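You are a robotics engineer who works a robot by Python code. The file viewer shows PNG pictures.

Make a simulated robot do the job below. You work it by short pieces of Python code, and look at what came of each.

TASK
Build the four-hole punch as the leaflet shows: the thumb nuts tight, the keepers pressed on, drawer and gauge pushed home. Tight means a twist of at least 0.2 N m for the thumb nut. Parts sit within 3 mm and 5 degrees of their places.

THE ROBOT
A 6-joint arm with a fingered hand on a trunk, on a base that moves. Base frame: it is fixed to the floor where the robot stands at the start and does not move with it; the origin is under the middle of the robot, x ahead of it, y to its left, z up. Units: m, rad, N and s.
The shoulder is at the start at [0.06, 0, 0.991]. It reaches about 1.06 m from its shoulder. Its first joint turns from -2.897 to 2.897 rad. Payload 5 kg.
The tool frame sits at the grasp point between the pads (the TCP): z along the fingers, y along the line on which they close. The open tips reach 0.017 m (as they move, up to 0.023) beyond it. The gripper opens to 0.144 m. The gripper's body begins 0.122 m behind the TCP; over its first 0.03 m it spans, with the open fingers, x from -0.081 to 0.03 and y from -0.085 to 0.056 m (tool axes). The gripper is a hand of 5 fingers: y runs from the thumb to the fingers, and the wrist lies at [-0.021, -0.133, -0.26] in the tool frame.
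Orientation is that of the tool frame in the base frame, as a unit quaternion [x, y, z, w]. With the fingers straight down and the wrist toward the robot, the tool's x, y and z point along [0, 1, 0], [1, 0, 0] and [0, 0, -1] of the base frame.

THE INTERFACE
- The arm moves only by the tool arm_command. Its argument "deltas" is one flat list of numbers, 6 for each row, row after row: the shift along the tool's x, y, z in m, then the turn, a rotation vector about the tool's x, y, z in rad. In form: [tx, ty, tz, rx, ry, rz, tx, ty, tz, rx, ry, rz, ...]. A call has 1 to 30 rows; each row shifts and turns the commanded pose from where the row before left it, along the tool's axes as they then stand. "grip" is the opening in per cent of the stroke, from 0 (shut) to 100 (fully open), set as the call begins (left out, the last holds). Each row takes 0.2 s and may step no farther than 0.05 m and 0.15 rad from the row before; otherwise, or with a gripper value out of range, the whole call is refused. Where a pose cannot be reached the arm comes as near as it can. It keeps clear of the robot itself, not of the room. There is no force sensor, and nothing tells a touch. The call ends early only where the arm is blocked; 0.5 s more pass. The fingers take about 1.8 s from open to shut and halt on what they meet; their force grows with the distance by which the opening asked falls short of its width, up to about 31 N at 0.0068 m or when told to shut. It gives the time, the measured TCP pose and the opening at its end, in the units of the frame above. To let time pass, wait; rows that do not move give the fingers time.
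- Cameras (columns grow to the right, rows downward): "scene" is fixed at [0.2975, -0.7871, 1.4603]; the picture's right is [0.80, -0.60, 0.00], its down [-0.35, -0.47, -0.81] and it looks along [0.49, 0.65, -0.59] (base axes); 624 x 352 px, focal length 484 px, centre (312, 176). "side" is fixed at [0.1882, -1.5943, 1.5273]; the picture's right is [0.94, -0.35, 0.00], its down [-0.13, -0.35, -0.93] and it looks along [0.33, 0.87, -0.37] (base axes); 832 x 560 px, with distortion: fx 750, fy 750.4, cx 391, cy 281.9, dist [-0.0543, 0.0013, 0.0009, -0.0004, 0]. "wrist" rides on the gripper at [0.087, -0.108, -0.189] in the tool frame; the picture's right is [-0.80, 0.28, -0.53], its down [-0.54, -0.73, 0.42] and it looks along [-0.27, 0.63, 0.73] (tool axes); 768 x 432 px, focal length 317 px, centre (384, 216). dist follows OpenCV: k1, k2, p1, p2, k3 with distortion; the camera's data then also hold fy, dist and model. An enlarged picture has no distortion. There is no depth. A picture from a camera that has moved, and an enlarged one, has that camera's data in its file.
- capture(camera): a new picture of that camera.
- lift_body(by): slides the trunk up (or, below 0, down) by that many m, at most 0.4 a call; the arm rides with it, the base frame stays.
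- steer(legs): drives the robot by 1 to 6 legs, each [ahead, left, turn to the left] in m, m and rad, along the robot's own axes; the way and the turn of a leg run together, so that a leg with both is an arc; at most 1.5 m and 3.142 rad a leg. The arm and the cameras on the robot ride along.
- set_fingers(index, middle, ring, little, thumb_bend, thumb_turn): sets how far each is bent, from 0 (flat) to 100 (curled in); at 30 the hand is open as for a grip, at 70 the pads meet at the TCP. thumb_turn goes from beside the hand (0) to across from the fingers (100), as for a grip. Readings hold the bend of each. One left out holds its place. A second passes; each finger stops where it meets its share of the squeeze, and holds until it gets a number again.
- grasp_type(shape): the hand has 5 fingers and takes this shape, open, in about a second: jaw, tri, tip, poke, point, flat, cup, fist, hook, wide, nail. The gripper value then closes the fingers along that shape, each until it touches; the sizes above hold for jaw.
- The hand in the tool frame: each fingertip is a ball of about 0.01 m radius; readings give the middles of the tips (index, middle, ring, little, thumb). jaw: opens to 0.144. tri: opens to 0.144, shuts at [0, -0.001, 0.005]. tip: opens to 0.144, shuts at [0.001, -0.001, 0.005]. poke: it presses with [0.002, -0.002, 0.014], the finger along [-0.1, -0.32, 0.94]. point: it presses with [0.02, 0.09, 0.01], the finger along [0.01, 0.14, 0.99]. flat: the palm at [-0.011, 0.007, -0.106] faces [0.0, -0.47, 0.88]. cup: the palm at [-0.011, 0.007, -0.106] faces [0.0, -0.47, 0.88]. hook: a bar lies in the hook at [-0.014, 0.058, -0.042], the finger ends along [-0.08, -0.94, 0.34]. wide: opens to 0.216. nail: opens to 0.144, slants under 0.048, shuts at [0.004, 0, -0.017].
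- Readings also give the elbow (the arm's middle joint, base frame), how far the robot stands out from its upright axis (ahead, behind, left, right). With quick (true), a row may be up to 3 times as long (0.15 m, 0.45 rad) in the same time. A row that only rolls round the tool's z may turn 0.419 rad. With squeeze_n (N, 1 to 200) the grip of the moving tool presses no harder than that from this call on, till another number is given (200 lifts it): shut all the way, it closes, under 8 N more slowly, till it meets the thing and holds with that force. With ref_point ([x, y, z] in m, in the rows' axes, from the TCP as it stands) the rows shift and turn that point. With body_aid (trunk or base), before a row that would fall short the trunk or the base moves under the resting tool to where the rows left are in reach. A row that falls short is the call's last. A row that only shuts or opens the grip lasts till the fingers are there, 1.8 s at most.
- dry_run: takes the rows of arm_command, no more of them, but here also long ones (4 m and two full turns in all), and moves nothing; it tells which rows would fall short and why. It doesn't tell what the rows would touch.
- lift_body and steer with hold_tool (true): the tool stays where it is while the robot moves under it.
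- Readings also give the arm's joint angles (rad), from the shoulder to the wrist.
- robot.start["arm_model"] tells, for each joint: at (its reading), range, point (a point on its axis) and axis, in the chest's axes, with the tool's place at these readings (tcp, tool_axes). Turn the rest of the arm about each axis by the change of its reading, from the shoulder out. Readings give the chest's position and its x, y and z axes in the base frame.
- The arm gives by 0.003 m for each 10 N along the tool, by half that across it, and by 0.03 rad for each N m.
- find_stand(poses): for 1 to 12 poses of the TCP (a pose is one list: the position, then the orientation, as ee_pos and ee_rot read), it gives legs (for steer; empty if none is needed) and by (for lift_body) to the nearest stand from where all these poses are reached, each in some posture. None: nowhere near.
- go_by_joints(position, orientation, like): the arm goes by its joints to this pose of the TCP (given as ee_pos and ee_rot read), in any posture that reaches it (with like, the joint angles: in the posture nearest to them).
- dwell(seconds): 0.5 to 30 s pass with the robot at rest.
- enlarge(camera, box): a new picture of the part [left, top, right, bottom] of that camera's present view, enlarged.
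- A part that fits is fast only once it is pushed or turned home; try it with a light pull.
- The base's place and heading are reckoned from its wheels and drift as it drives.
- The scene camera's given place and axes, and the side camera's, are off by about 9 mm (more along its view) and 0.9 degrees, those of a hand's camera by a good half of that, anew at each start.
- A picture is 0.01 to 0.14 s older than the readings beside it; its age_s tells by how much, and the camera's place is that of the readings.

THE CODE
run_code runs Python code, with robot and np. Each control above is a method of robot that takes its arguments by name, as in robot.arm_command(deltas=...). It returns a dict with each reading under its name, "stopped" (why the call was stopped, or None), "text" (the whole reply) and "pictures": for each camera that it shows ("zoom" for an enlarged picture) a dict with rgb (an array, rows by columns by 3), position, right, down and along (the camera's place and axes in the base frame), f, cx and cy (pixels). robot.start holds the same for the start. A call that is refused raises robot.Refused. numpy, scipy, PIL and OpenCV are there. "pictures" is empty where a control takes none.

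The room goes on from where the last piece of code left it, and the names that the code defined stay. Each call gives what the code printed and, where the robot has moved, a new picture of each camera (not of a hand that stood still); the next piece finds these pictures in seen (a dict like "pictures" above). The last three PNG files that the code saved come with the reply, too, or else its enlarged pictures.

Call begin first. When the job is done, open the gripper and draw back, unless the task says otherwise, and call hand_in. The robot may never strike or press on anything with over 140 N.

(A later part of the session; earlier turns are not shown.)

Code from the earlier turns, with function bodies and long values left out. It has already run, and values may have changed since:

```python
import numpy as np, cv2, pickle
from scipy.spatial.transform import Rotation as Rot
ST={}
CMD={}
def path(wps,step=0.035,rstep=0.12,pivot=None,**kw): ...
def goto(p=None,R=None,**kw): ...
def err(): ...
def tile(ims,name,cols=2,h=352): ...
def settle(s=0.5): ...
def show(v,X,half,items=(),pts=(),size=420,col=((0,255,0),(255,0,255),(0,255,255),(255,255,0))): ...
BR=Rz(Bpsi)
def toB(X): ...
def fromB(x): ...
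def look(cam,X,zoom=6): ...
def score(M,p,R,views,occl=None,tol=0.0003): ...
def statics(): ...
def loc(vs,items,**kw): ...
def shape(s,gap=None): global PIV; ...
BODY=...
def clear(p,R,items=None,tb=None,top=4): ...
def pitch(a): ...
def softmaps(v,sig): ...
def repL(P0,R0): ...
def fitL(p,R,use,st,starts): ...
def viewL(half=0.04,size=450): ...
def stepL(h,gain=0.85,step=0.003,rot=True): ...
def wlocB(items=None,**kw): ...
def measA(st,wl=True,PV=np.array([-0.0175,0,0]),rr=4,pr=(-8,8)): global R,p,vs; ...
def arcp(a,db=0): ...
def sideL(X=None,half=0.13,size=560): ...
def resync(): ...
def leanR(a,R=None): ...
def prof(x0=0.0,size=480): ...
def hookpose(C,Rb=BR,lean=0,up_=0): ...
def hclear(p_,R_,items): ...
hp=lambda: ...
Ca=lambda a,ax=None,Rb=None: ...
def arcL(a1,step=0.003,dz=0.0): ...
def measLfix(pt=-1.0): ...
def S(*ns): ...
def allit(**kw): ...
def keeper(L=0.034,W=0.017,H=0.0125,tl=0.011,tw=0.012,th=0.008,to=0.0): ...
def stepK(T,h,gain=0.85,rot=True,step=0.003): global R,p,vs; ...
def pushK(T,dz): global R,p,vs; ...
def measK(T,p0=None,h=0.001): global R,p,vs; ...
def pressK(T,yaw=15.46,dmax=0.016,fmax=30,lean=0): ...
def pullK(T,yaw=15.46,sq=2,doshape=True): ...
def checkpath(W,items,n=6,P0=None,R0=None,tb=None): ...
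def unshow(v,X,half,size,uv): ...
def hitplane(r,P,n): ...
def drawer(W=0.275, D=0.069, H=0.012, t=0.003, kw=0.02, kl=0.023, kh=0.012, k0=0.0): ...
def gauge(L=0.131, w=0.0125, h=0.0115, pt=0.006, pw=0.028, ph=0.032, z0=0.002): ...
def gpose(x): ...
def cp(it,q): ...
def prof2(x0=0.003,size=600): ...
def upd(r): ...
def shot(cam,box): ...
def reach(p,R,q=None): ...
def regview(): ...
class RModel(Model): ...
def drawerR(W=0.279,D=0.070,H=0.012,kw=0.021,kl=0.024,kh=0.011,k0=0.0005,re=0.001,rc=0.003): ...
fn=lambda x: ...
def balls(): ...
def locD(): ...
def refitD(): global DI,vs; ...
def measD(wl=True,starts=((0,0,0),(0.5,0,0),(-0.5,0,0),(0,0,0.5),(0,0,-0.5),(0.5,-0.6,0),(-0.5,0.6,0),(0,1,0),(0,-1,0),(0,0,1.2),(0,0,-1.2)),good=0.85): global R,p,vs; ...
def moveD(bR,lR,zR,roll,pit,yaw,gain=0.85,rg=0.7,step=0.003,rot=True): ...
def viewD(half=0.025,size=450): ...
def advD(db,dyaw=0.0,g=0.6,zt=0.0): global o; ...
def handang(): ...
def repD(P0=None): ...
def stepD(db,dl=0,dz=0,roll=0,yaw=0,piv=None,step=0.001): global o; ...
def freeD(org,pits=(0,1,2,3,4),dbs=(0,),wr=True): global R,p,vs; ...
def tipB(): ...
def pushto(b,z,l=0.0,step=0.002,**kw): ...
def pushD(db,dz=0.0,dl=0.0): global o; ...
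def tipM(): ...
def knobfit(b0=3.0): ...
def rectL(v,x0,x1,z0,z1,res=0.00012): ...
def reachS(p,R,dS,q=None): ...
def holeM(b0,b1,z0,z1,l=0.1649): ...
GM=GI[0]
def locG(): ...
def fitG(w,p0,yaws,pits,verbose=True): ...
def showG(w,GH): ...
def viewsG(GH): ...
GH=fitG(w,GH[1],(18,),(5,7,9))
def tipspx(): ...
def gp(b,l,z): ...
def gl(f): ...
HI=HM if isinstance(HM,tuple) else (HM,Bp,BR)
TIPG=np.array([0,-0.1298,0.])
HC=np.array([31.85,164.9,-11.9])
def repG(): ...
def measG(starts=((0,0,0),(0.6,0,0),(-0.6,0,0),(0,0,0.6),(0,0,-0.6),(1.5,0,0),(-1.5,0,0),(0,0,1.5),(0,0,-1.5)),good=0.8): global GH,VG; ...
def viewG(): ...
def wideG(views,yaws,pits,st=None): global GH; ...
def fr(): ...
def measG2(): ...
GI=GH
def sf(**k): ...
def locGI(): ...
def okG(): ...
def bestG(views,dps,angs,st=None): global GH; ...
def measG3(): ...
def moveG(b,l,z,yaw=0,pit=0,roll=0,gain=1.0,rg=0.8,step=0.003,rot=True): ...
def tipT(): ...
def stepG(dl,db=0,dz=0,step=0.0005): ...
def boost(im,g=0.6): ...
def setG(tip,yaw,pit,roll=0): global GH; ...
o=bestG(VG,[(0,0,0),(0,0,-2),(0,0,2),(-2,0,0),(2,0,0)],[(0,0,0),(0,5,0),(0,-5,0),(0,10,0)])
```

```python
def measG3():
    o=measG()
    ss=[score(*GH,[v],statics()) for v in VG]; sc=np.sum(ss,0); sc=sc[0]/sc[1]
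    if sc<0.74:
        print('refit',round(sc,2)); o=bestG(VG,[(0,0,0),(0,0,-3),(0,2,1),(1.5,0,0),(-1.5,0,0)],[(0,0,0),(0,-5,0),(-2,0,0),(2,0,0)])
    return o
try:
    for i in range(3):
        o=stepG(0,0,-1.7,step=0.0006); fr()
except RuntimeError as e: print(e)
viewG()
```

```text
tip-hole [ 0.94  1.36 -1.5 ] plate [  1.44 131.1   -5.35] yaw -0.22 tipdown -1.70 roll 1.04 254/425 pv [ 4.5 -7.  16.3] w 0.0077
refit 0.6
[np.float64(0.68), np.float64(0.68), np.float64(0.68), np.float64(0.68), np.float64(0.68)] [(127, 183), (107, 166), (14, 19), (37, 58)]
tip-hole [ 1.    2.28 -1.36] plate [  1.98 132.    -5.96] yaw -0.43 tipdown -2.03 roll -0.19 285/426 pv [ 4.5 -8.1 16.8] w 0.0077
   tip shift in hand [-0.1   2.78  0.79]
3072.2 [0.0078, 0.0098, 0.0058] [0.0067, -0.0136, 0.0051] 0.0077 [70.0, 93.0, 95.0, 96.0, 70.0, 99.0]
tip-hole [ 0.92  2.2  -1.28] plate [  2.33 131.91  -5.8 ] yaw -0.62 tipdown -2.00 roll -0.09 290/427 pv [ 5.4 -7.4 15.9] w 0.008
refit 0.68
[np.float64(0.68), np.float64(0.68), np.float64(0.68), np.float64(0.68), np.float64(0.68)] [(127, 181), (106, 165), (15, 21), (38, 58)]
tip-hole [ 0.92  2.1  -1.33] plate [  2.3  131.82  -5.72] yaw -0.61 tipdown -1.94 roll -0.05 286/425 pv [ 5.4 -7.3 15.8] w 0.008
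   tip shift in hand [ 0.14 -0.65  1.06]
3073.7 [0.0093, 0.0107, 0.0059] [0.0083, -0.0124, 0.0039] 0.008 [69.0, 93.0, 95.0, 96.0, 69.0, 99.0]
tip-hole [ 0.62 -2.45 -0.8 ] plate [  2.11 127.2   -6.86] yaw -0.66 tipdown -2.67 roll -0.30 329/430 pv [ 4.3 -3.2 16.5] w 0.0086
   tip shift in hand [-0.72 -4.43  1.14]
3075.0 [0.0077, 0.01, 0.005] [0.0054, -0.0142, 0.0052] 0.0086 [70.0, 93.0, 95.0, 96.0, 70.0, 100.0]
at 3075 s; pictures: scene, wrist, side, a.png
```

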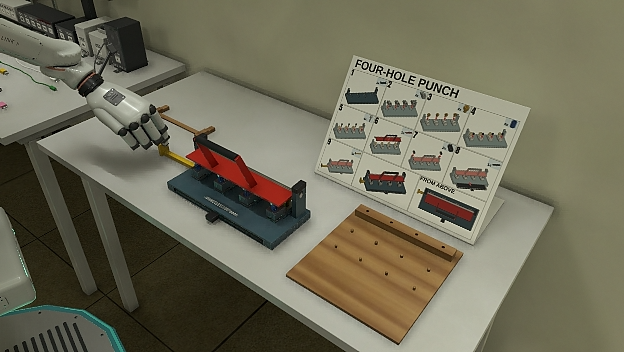

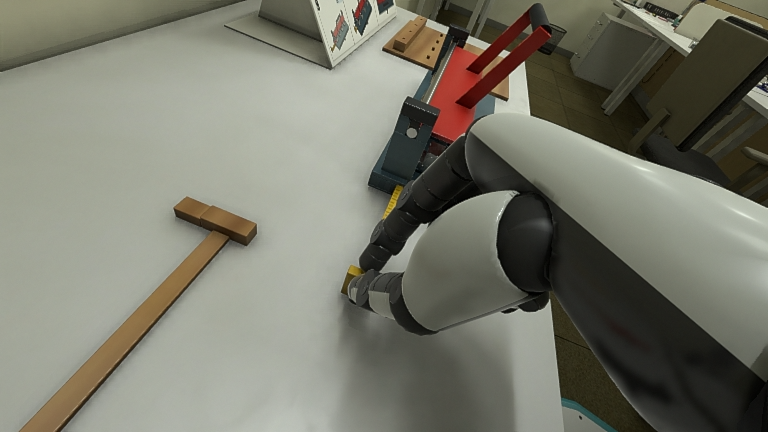

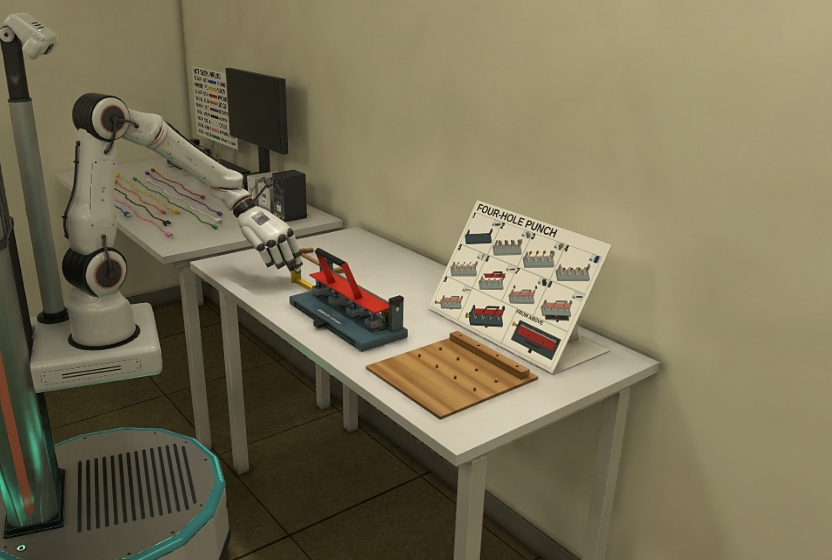

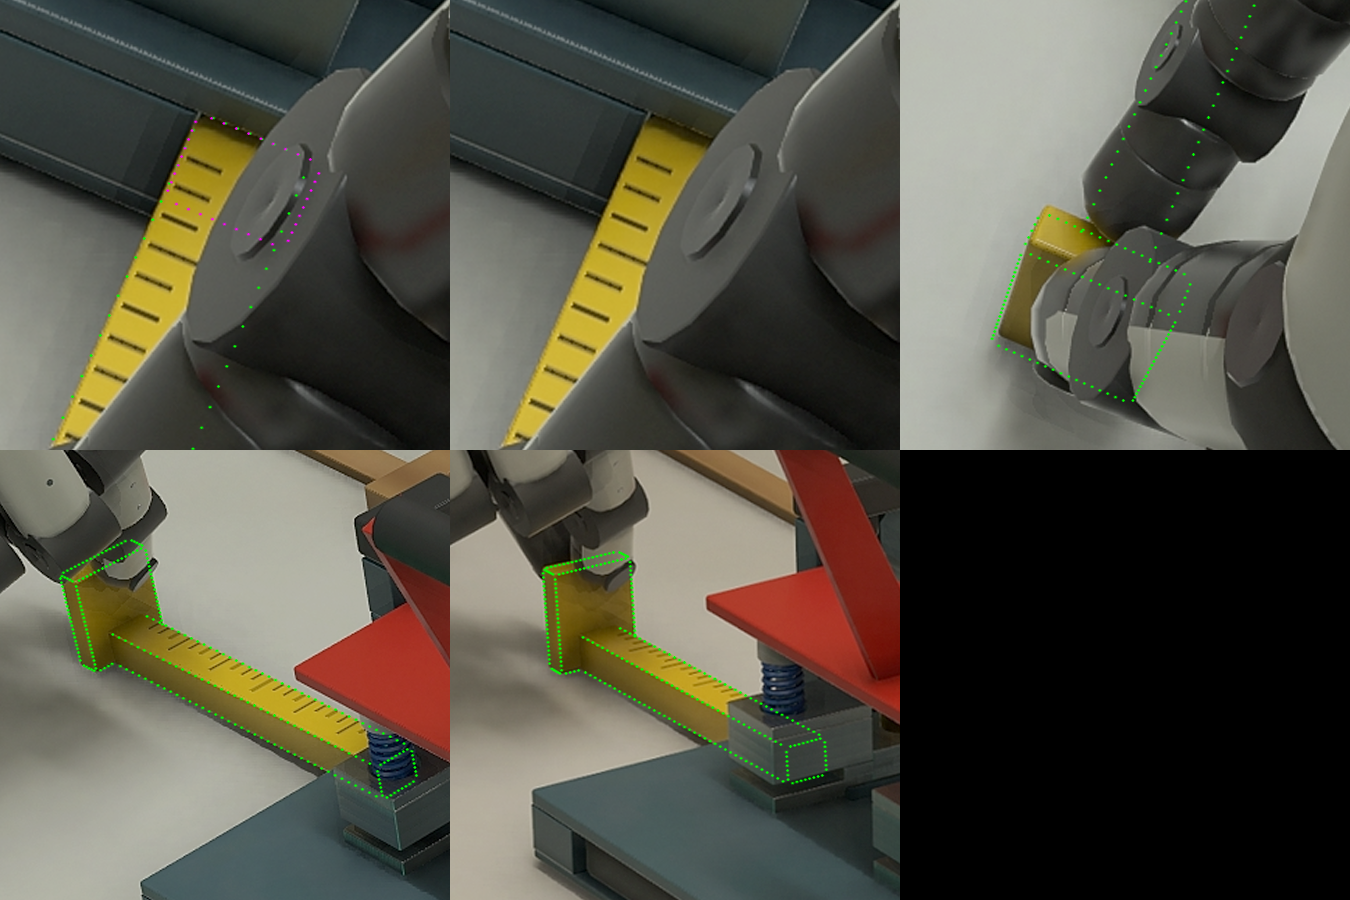

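```python
sf(index=63); sf(thumb_bend=65); settle(); fr()
def freeG():
    # gauge not held: keep world pose as the start
    global GH,VG,GI
    settle(); st=statics()+[HI]
    fx=[look('scene',cp(GH,(0,-0.04,0.0)),6),look('side',cp(GH,(0,-0.04,0.0)),6)]
    for v in fx: v['balls']=v['balls']+[(ST['p']+ST['R']@np.array(c),r*1.2) for c,r in BODY[:12]]
    w=[look('wrist',fromB(HC/1000),5),look('wrist',cp(GH,(0,-0.02,0.01)),3)]
    loc(w+[look('wrist',fromB((0.02,0.08,0.05)),2)],st,occl=[GH],verbose=False); VG=fx+w
    o=bestG(VG,[(0,0,0),(0,-2,0),(0,2,0),(0,-4,0)],[(0,0,0)]); GI=GH
    tw=np.array(ST['r']['fingertips']); bb=[((ST['tp']+ST['tR']@tw[i]-GH[1])@GH[2]*1000) for i in (0,4)]
    print('balls in gauge',bb[0].round(1),bb[1].round(1)); return o,bb
o,bb=freeG(); viewG()
```

```text
3075.9 [0.0074, 0.0239, 0.0055] [0.0084, -0.0125, 0.0033] 0.0196 [63.0, 93.0, 95.0, 96.0, 70.0, 99.0]
3076.7 [0.0081, 0.023, 0.0051] [0.0066, -0.0212, 0.005] 0.0288 [63.0, 93.0, 95.0, 96.0, 65.0, 99.0]
3077.2 [0.0081, 0.023, 0.0051] [0.0066, -0.0212, 0.005] 0.0288 [63.0, 93.0, 95.0, 96.0, 65.0, 99.0]
[np.float64(0.85), np.float64(0.71), np.float64(0.69), np.float64(0.68)] [(169, 176), (142, 156), (11, 11), (47, 90)]
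tip-hole [ 0.36 -8.78 -0.68] plate [  3.53 120.87  -6.17] yaw -1.40 tipdown -2.43 roll -0.25 369/433 pv [ 6.7  4.  15.7] w 0.0288
balls in gauge [ -1.1 -14.3  33.3] [-5.1 29.6 29.9]
at 3078 s; pictures: scene, wrist, side, a.png
```

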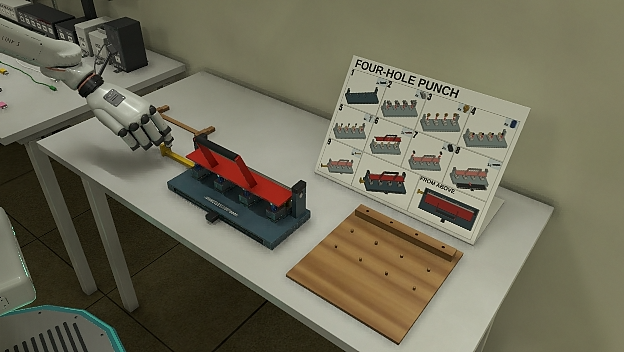

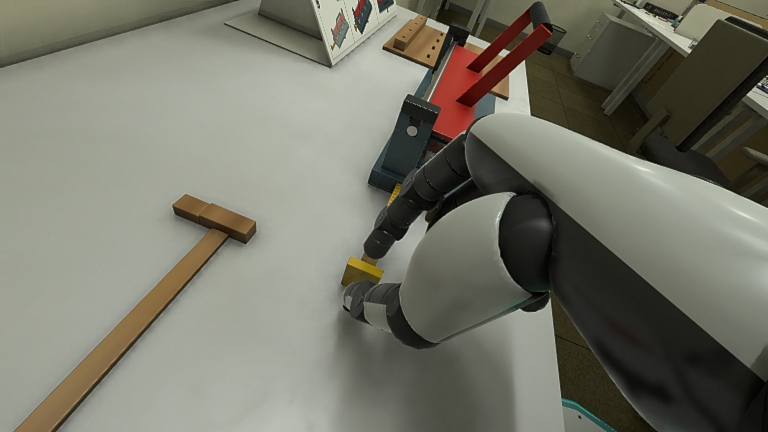

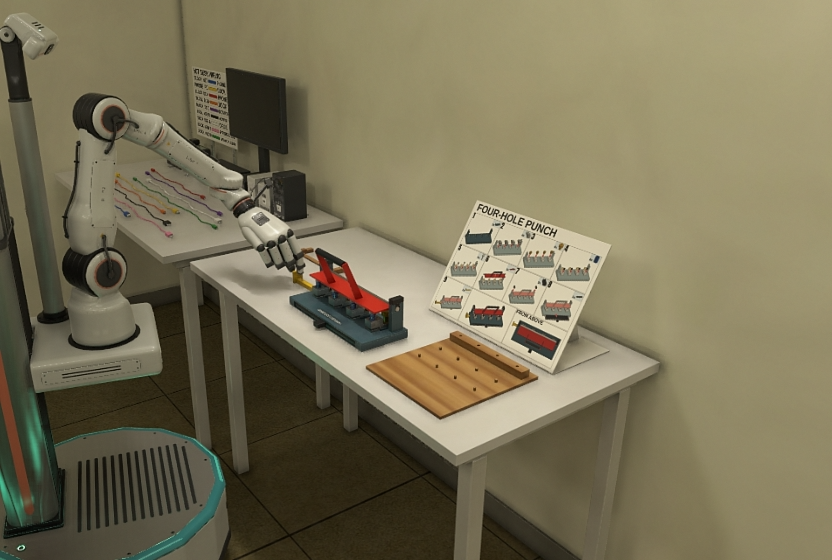

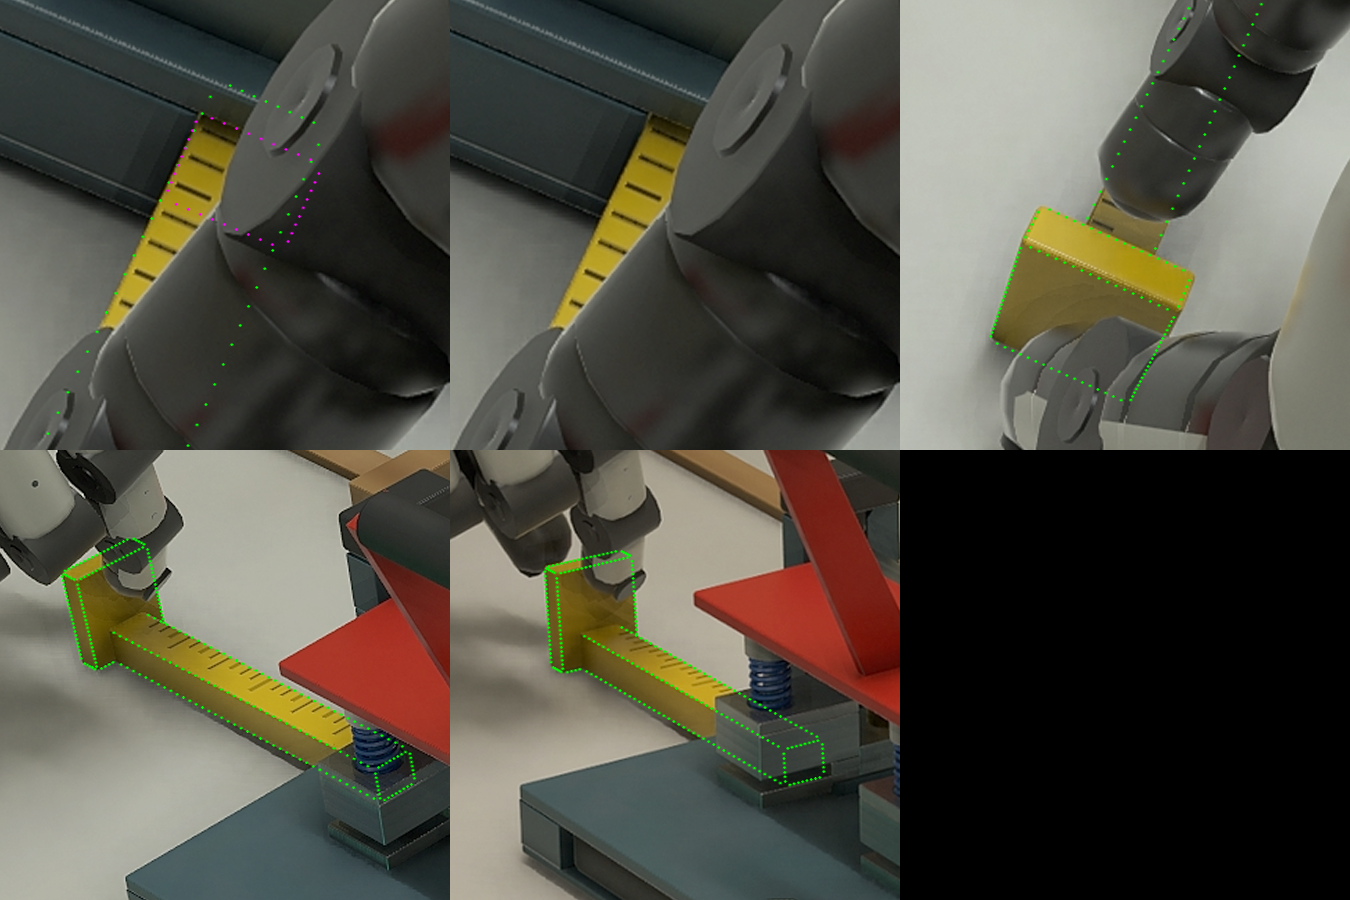

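```python
resync()
goto(CMD['p']+GH[2]@(np.array([0,0,0])+np.array([-bb[1][0],0,18.5-bb[1][2]]))/1000,CMD['R'],step=0.002)
o,bb=freeG()
goto(CMD['p']+BR@np.array([-bb[1][0],-(bb[1][1]-19.5),0])/1000,CMD['R'],step=0.002)
def pushG(dl,db=0,dz=0,step=0.0015):
    global GH
    goto(CMD['p']+BR@np.array([db,dl,dz])/1000,CMD['R'],step=step); 
    GH=(GM,GH[1]+BR@np.array([db*0.7,dl+1,0])/1000,GH[2]); o=freeG(); print('  lag',(err()[0]).round(1),ST['r']['fingertips'][4]); return o
o,bb=pushG(-8,-1.0,0.5)
o,bb=pushG(-7,-1.5,1.0); viewG()
```

```text
[np.float64(0.79), np.float64(0.78), np.float64(0.78), np.float64(0.63)] [(126, 151), (138, 155), (5, 5), (42, 93)]
tip-hole [ 0.5  -9.   -0.89] plate [  3.46 120.67  -5.89] yaw -1.31 tipdown -2.21 roll -0.29 311/404 pv [6.3 3.9 2.5] w 0.0288
balls in gauge [  3.7 -15.   21. ] [-0.2 28.9 17.5]
[np.float64(0.52), np.float64(0.5), np.float64(0.5), np.float64(0.36)] [(114, 138), (112, 157), (0, 0), (40, 75)]
tip-hole [ -0.19 -16.07  -0.12] plate [  2.68 113.57  -5.99] yaw -1.27 tipdown -2.59 roll 0.04 266/370 pv [ 6.7 -6.2  2. ] w 0.0288
balls in gauge [  4.  -25.1  21. ] [ 0.2 18.8 17.7]
  lag [1.9 0.4 0.1] [0.0066, -0.0212, 0.005]
[np.float64(0.8), np.float64(0.78), np.float64(0.77), np.float64(0.65)] [(112, 130), (123, 151), (1, 1), (40, 78)]
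tip-hole [  0.02 -22.68  -0.22] plate [  1.31 106.99  -5.97] yaw -0.57 tipdown -2.54 roll -0.46 276/360 pv [ 6.1 -6.1  3. ] w 0.0288
balls in gauge [  3.8 -25.   22.1] [ 0.5 19.  18.8]
  lag [ 0.8 -0.7 -0.3] [0.0066, -0.0212, 0.005]
at 3085 s; pictures: scene, wrist, side, a.png
```

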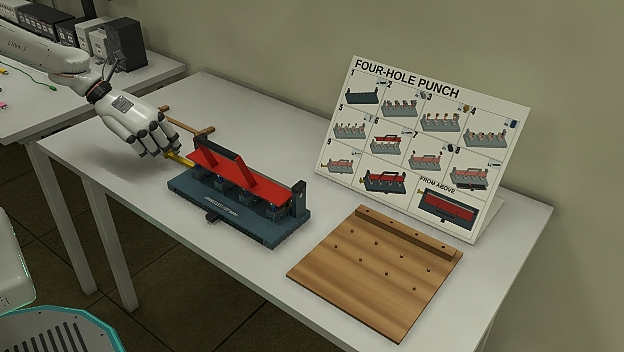

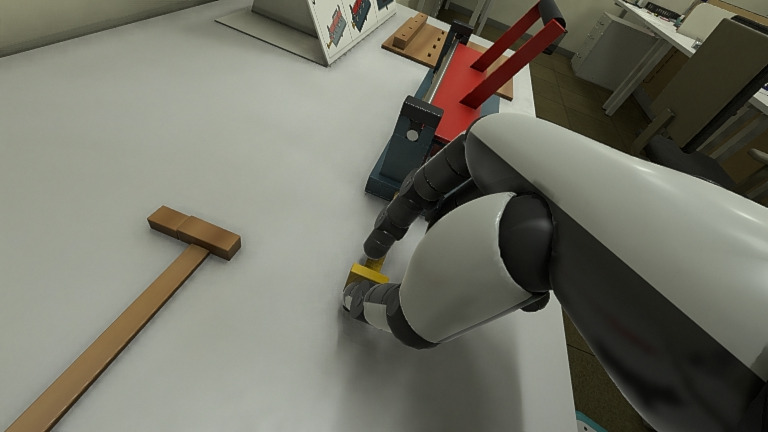

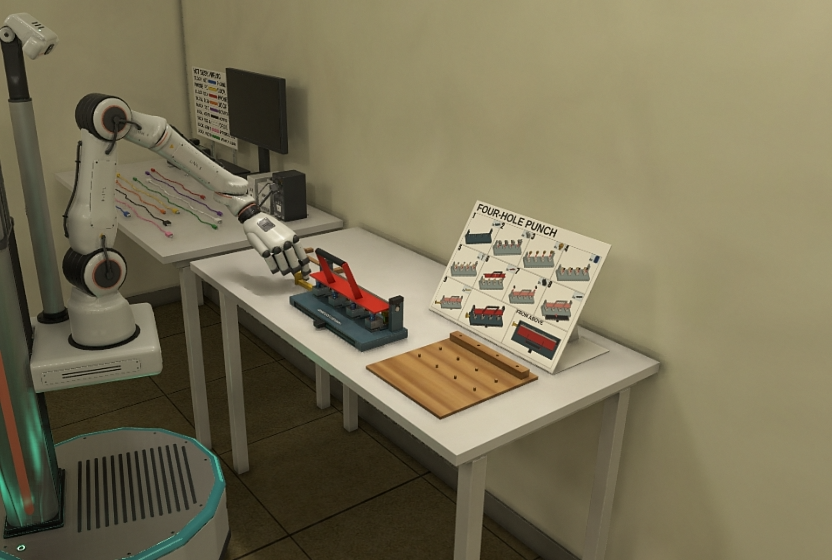

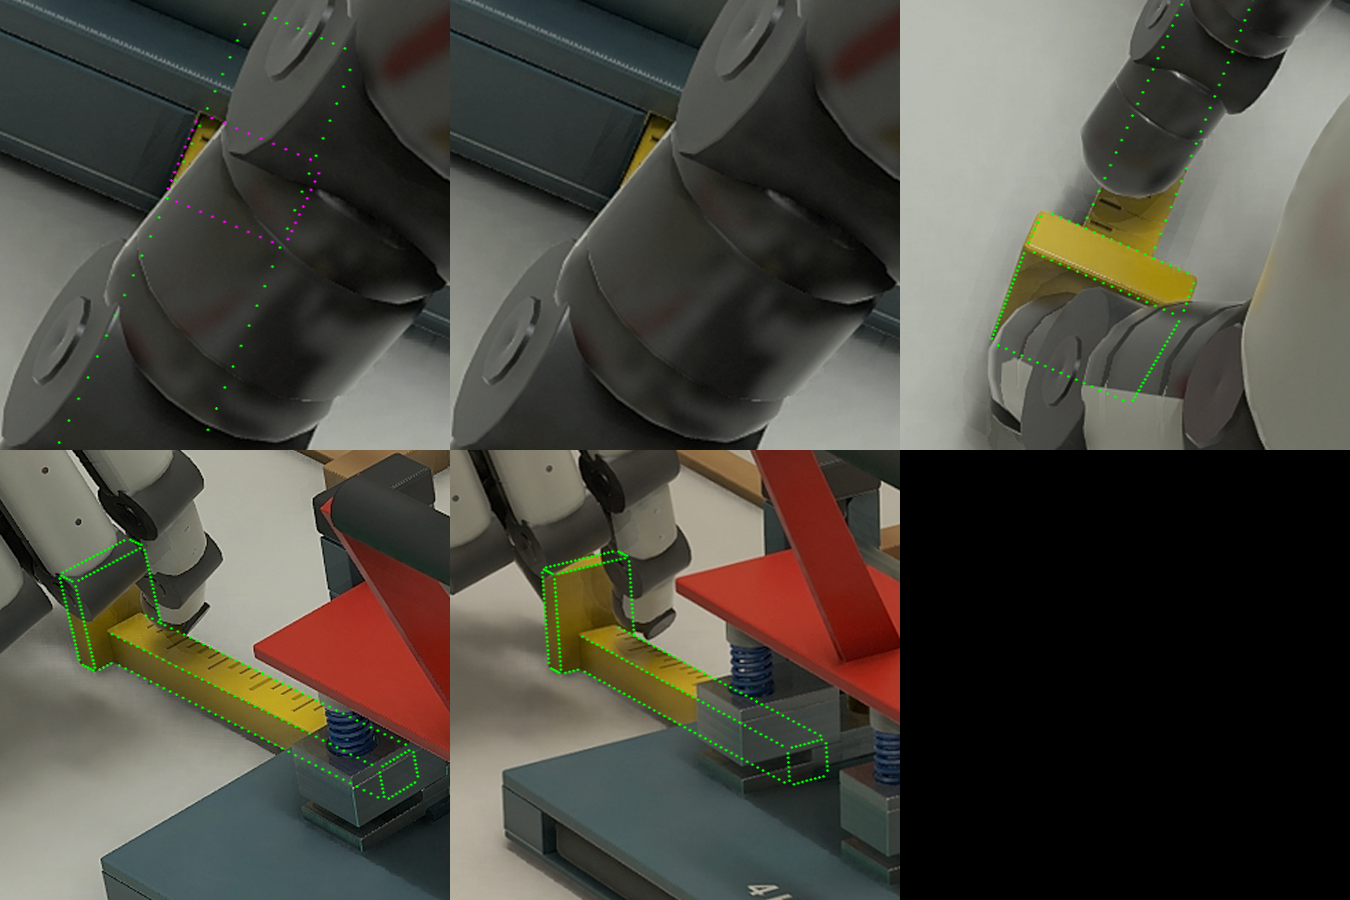

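```python
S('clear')
for dl in (0,-15,-25,-35,-45):
    print(dl,clear(ST['tp']+BR@np.array([0,dl,4])/1000,ST['tR'],allit(),top=2))
o,bb=pushG(-7,-0.7,1.8)
o,bb=pushG(-7,-0.3,1.8); viewG()
```

```text
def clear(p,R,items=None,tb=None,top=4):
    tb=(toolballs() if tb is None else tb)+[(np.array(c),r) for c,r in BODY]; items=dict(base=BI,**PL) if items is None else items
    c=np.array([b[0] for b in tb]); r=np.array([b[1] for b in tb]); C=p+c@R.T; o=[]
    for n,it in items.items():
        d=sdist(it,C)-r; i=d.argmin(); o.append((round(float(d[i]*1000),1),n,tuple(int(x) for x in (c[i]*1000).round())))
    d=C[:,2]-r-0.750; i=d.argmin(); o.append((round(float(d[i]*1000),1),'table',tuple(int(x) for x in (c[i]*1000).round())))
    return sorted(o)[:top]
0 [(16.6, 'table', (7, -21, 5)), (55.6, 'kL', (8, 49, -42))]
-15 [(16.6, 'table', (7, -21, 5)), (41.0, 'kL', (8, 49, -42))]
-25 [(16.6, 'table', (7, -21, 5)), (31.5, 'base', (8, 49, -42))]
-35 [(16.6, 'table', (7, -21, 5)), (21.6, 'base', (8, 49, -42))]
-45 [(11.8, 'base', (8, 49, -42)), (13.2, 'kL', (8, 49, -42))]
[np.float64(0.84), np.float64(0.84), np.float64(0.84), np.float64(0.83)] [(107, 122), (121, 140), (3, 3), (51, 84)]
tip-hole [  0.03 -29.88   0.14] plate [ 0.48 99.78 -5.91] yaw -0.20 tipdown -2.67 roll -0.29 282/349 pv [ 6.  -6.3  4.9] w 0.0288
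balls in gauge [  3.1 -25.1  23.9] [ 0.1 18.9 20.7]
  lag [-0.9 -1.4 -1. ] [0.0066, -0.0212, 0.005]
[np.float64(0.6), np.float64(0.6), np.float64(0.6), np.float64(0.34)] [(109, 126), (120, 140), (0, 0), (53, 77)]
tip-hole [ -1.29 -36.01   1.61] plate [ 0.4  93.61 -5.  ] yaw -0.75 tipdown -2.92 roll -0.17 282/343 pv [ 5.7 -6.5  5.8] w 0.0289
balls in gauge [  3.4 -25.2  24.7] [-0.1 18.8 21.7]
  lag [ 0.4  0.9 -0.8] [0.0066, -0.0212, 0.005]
at 3089 s; pictures: scene, wrist, side, a.png
```

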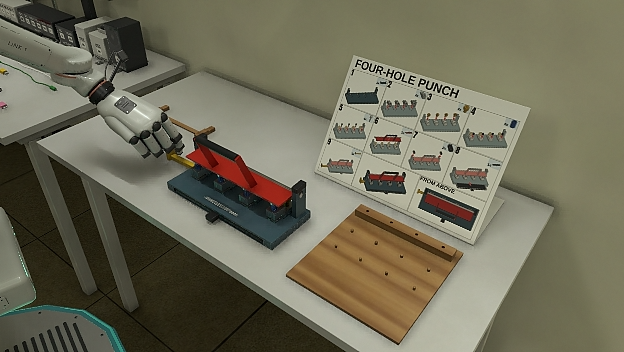

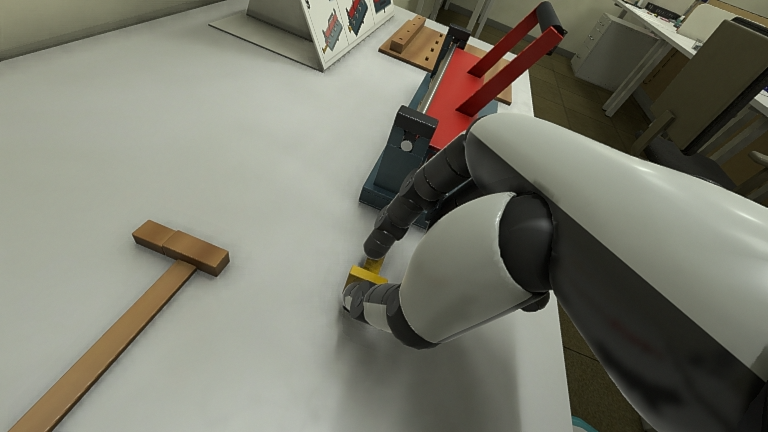

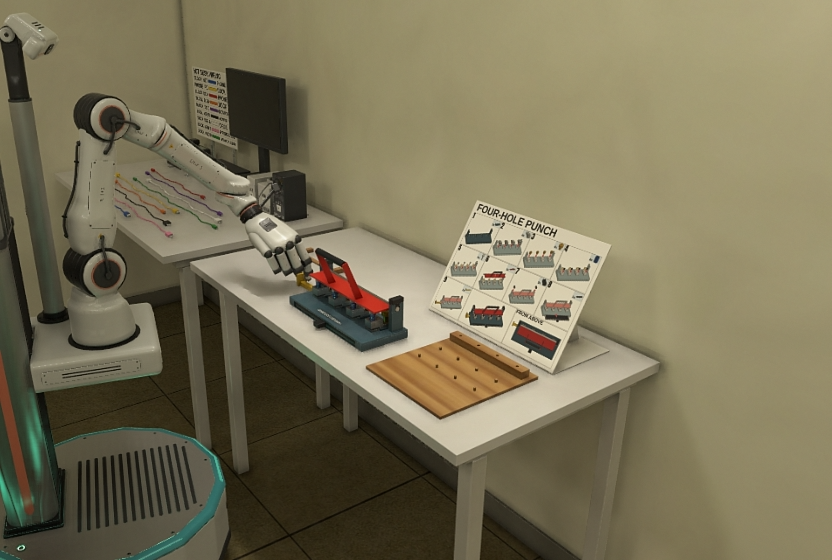

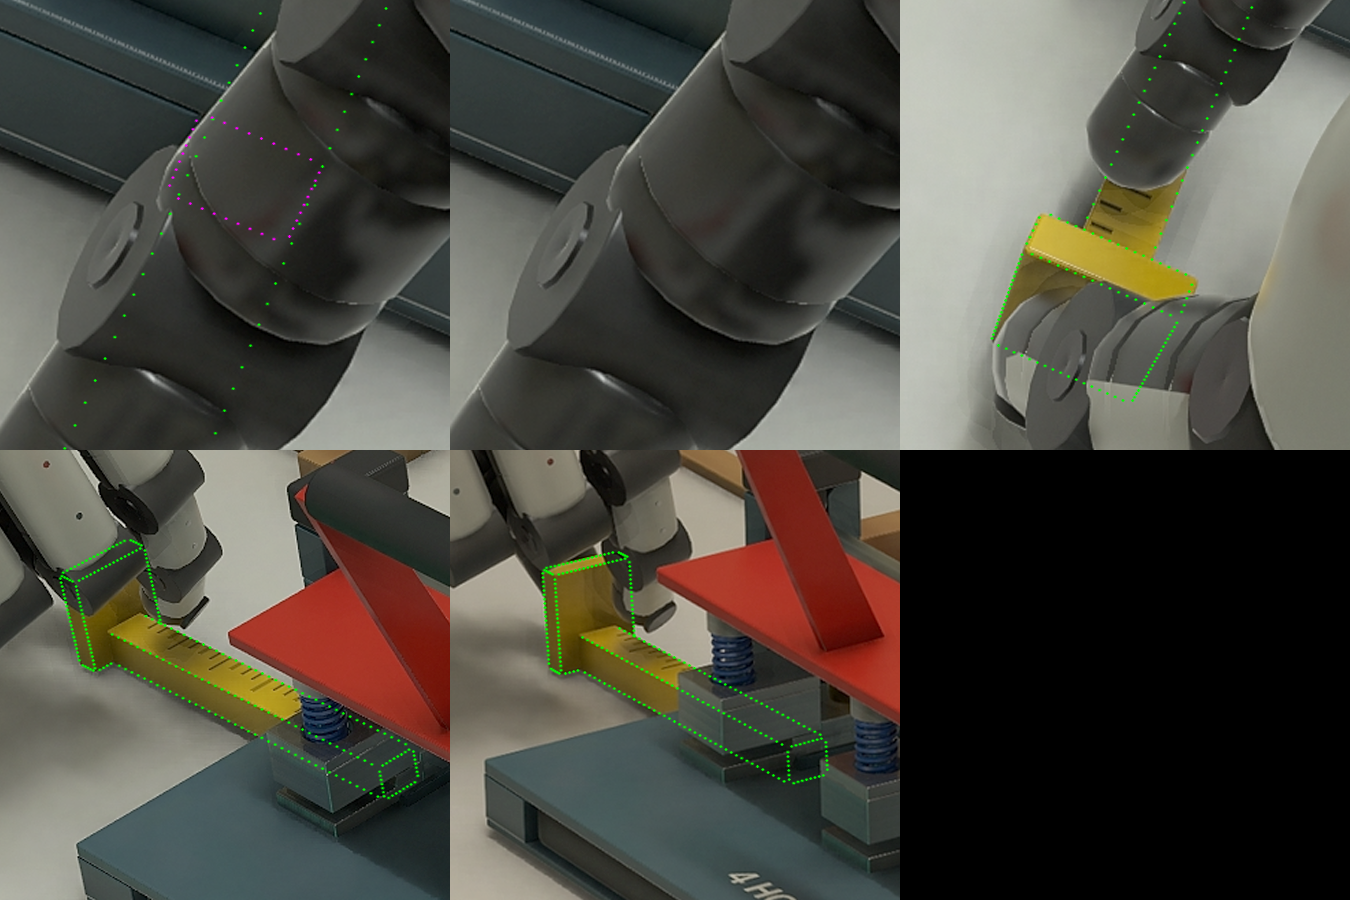

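```python
for dz in (0.8,0.6,0.4):
    l0=o[1][1]; o,bb=pushG(-8,0,dz)
    if l0-o[1][1]<5.5: print('resists'); break
print(clear(ST['tp'],ST['tR'],allit(),top=2)); viewG()
```

```text
[np.float64(0.88), np.float64(0.88), np.float64(0.88), np.float64(0.88)] [(106, 122), (116, 136), (3, 3), (45, 56)]
tip-hole [ -1.96 -43.28   1.97] plate [ 0.77 86.35 -4.09] yaw -1.21 tipdown -2.68 roll -0.27 270/317 pv [ 5.7 -6.6  5.7] w 0.0293
balls in gauge [  3.6 -25.3  24.7] [ 1.2 18.  22.1]
  lag [ 1.  -0.4  0.1] [0.008, -0.0205, 0.005]
[np.float64(0.84), np.float64(0.84), np.float64(0.83), np.float64(0.81)] [(93, 105), (100, 126), (5, 5), (49, 72)]
tip-hole [ -1.97 -51.43   1.81] plate [ 0.27 78.24 -3.41] yaw -0.99 tipdown -2.31 roll -0.41 247/308 pv [ 5.4 -7.1  4.9] w 0.0295
balls in gauge [  4.1 -25.8  24.3] [ 1.4 19.2 20.5]
  lag [ 1.  -0.3 -2.3] [0.0075, -0.0222, 0.0056]
[np.float64(0.81), np.float64(0.81), np.float64(0.81), np.float64(0.57)] [(88, 109), (93, 119), (20, 21), (51, 71)]
tip-hole [ -1.93 -60.6    1.21] plate [ 0.4  69.12 -2.79] yaw -1.03 tipdown -1.76 roll -0.14 252/320 pv [ 5.5 -6.3  4.5] w 0.0287
balls in gauge [  4.1 -25.1  24.1] [ 0.8 18.8 20.5]
  lag [1.2 0.2 0.1] [0.0071, -0.0211, 0.0048]
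[(17.8, 'table', (7, -21, 5)), (18.6, 'base', (8, 49, -42))]
at 3095 s; pictures: scene, wrist, side, a.png
```

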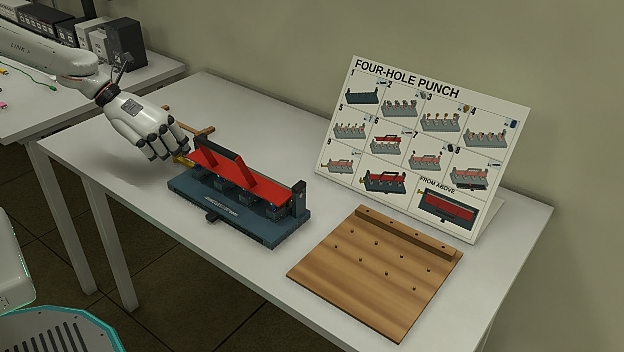

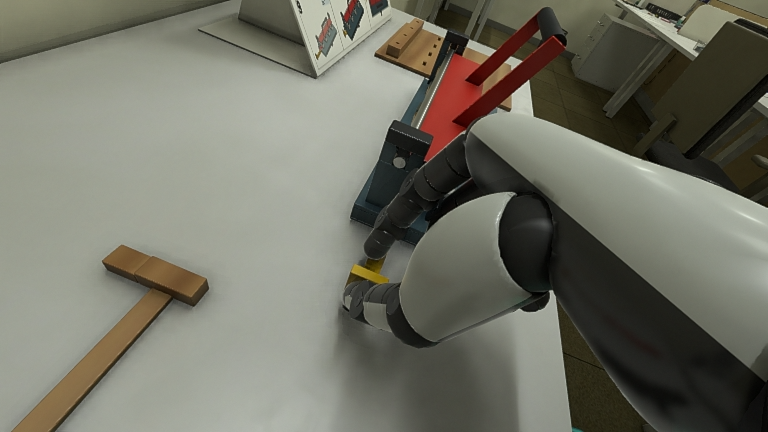

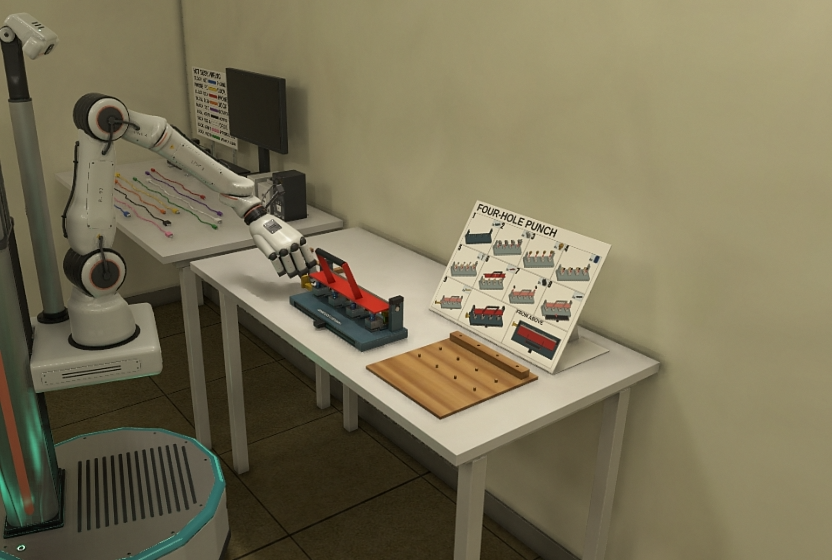

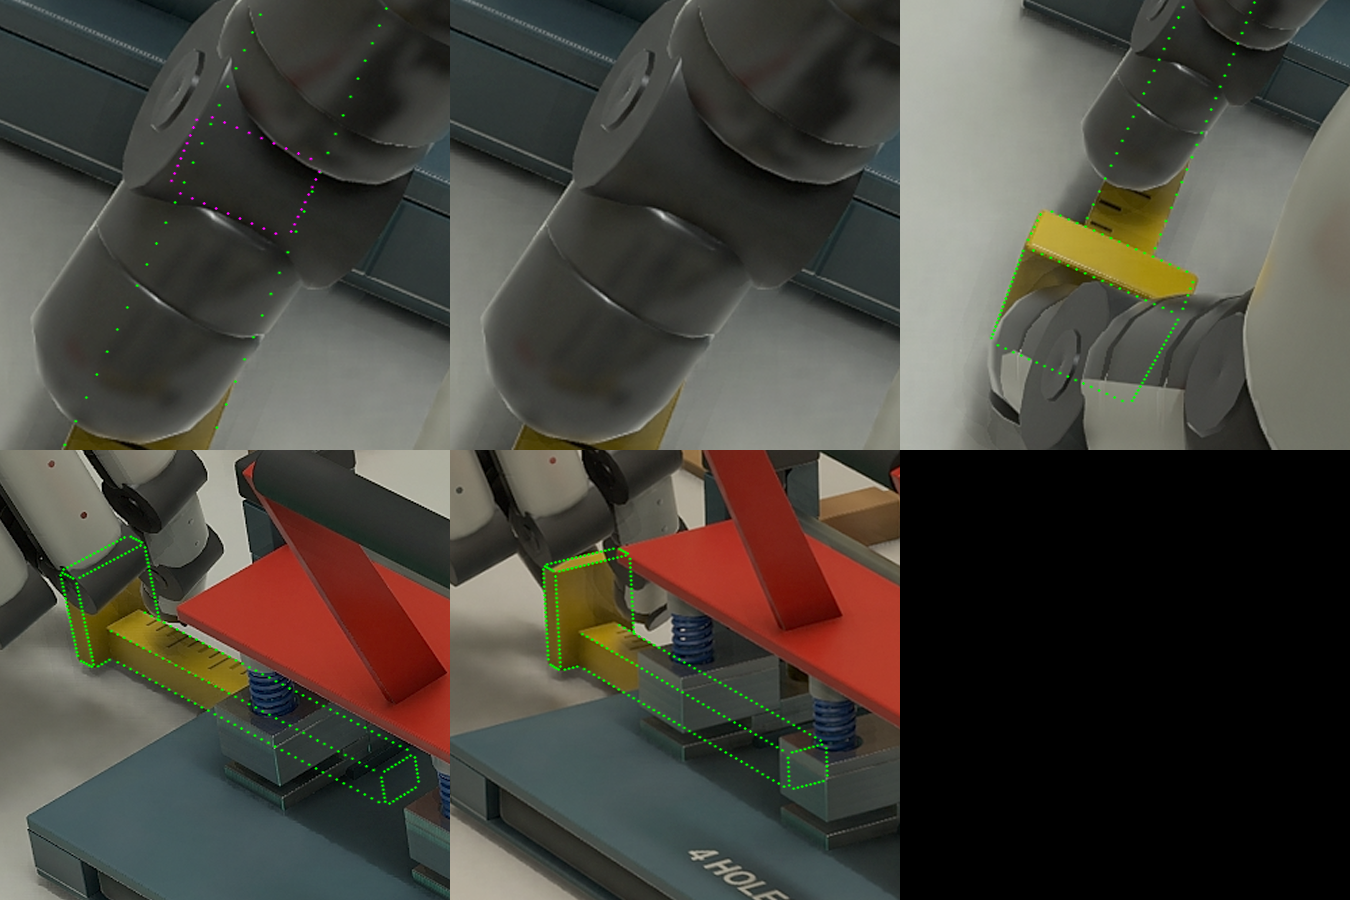

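```python
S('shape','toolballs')
GI=GH
print((toB(CMD['p'])*1000).round(1), np.round(CMD['R'].T@BR,3))
P1=CMD['p']+BR@np.array([0,0.006,0]); P2=P1+np.array([0,0,0.04]); P3=fromB((0.025,0.345,0.085))
W=[(P1,CMD['R']),(P2,CMD['R']),(P3,CMD['R'])]
checkpath(W,allit(gauge=GI))
```

```text
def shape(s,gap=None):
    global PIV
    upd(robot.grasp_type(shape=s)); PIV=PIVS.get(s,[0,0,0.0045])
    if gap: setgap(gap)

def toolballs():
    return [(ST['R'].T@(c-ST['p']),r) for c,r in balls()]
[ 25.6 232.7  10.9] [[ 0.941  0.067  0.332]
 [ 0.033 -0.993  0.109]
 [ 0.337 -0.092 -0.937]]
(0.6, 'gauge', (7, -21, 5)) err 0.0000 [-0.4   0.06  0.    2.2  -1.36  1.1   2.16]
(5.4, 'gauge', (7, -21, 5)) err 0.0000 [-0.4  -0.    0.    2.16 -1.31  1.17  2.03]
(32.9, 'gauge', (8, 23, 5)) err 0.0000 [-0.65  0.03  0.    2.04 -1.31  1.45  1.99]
at 3095 s; pictures: none, as the robot has not moved
```

```python
path(W[:2],step=0.008); path(W[2:],step=0.02)
shape('point'); settle(); print(ST['r']['fingertips'])
tipI=np.array(ST['r']['fingertips'][0])
Rp=CMD['R'].copy()
def ptool(b,l,z,R=None):
    R=Rp if R is None else R
    return fromB(np.array([b,l,z])/1000)-R@tipI,R
GEND=(GM,fromB((HC+[0,29.6,-0.6])/1000),BR)
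W=[ptool(31.85,265,50),ptool(31.85,265,-3)]
checkpath(W,allit(gauge=GI))
for l in (240,215,211): 
    p_,R_=ptool(31.85,l,-3); print(l,clear(p_,R_,allit(gauge=GEND),top=4),reach(p_,R_)[:2])
```

```text
[[0.0198, 0.0895, 0.0004], [-0.0138, -0.01, -0.0809], [-0.0353, -0.0147, -0.0873], [-0.0517, -0.0142, -0.0935], [0.024, 0.0445, -0.038]]
(32.2, 'gauge', (20, 90, 0)) err 0.0000 [-0.68  0.07  0.    2.13 -1.31  1.37  2.15]
(-2.4, 'gauge', (20, 104, -15)) err 0.0000 [-0.68  0.16  0.    2.18 -1.33  1.27  2.3 ]
240 [(9.5, 'table', (20, 90, 0)), (13.1, 'gauge', (20, 104, -15)), (51.8, 'base', (20, 104, -15)), (68.5, 'lever', (20, 104, -15))] (array([-0.6246,  0.1349,  0.    ,  2.2064, -1.3439,  1.2283,  2.2975]), np.float64(1.0885253692159064e-06))
215 [(-11.9, 'gauge', (20, 104, -15)), (9.5, 'table', (20, 90, 0)), (27.6, 'base', (20, 104, -15)), (48.3, 'lever', (20, 104, -15))] (array([-0.566 ,  0.1155,  0.    ,  2.2308, -1.3587,  1.1815,  2.2923]), np.float64(1.2837659993658821e-06))
211 [(-12.0, 'gauge', (20, 104, -15)), (9.5, 'table', (20, 90, 0)), (23.8, 'base', (20, 104, -15)), (45.4, 'lever', (20, 104, -15))] (array([-0.5564,  0.1127,  0.    ,  2.2343, -1.3611,  1.1739,  2.2913]), np.float64(1.3269989798167635e-06))
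at 3100 s; pictures: scene, wrist, side
```

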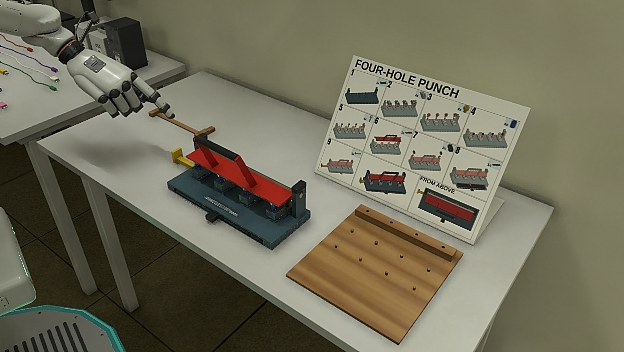

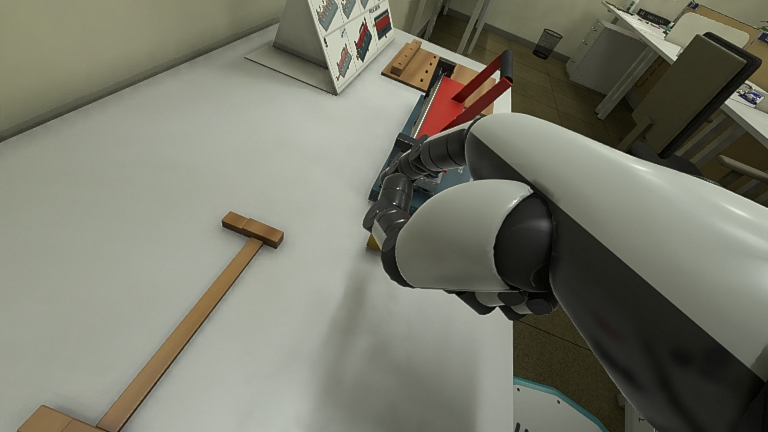

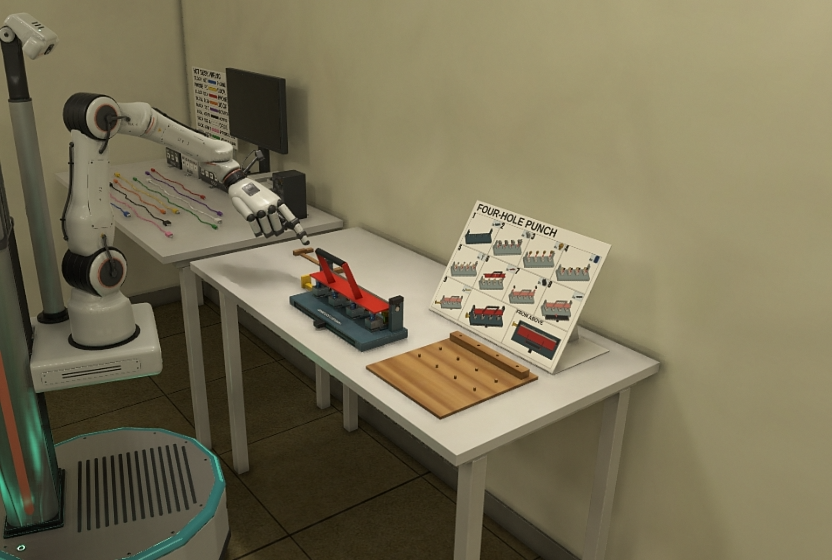

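```python
path([ptool(31.85,274,50)],step=0.015); path([ptool(31.85,274,-2)],step=0.01); settle()
def locP(verbose=True):
    st=statics()
    w=[look('wrist',fromB((0.04,0.15,0.04)),3),look('wrist',fromB((0.02,0.0,0.05)),3)]
    loc(w,st,verbose=False)
    t=toB(ST['tp']+ST['tR']@np.array(ST['r']['fingertips'][0]))*1000; tr=toB(ST['p']+ST['R']@np.array(ST['r']['fingertips'][0]))*1000
    if verbose: print('tip (cam)',t.round(1),'(read)',tr.round(1),'cmd',(toB(CMD['p']+CMD['R']@tipI)*1000).round(1),'finger',np.array(ST['r']['fingertips'][0])*1000)
    return t,w
t,w=locP()
X=fromB((0.032,0.25,0.0)); vv=[look('scene',X,6),look('side',X,6)]
wv=look('wrist',X,4); wv['d']=w[0].get('d')
tile([show(v,X,0.05,[GI],pts=[fromB(t/1000)],size=450) for v in vv+[wv]],'a.png',3,450)
```

```text
tip (cam) [ 32.2 272.9  -3.6] (read) [ 32.5 273.9  -3.8] cmd [ 31.8 274.   -2. ] finger [19.8 89.5  0.4]
at 3103 s; pictures: scene, wrist, side, a.png
```

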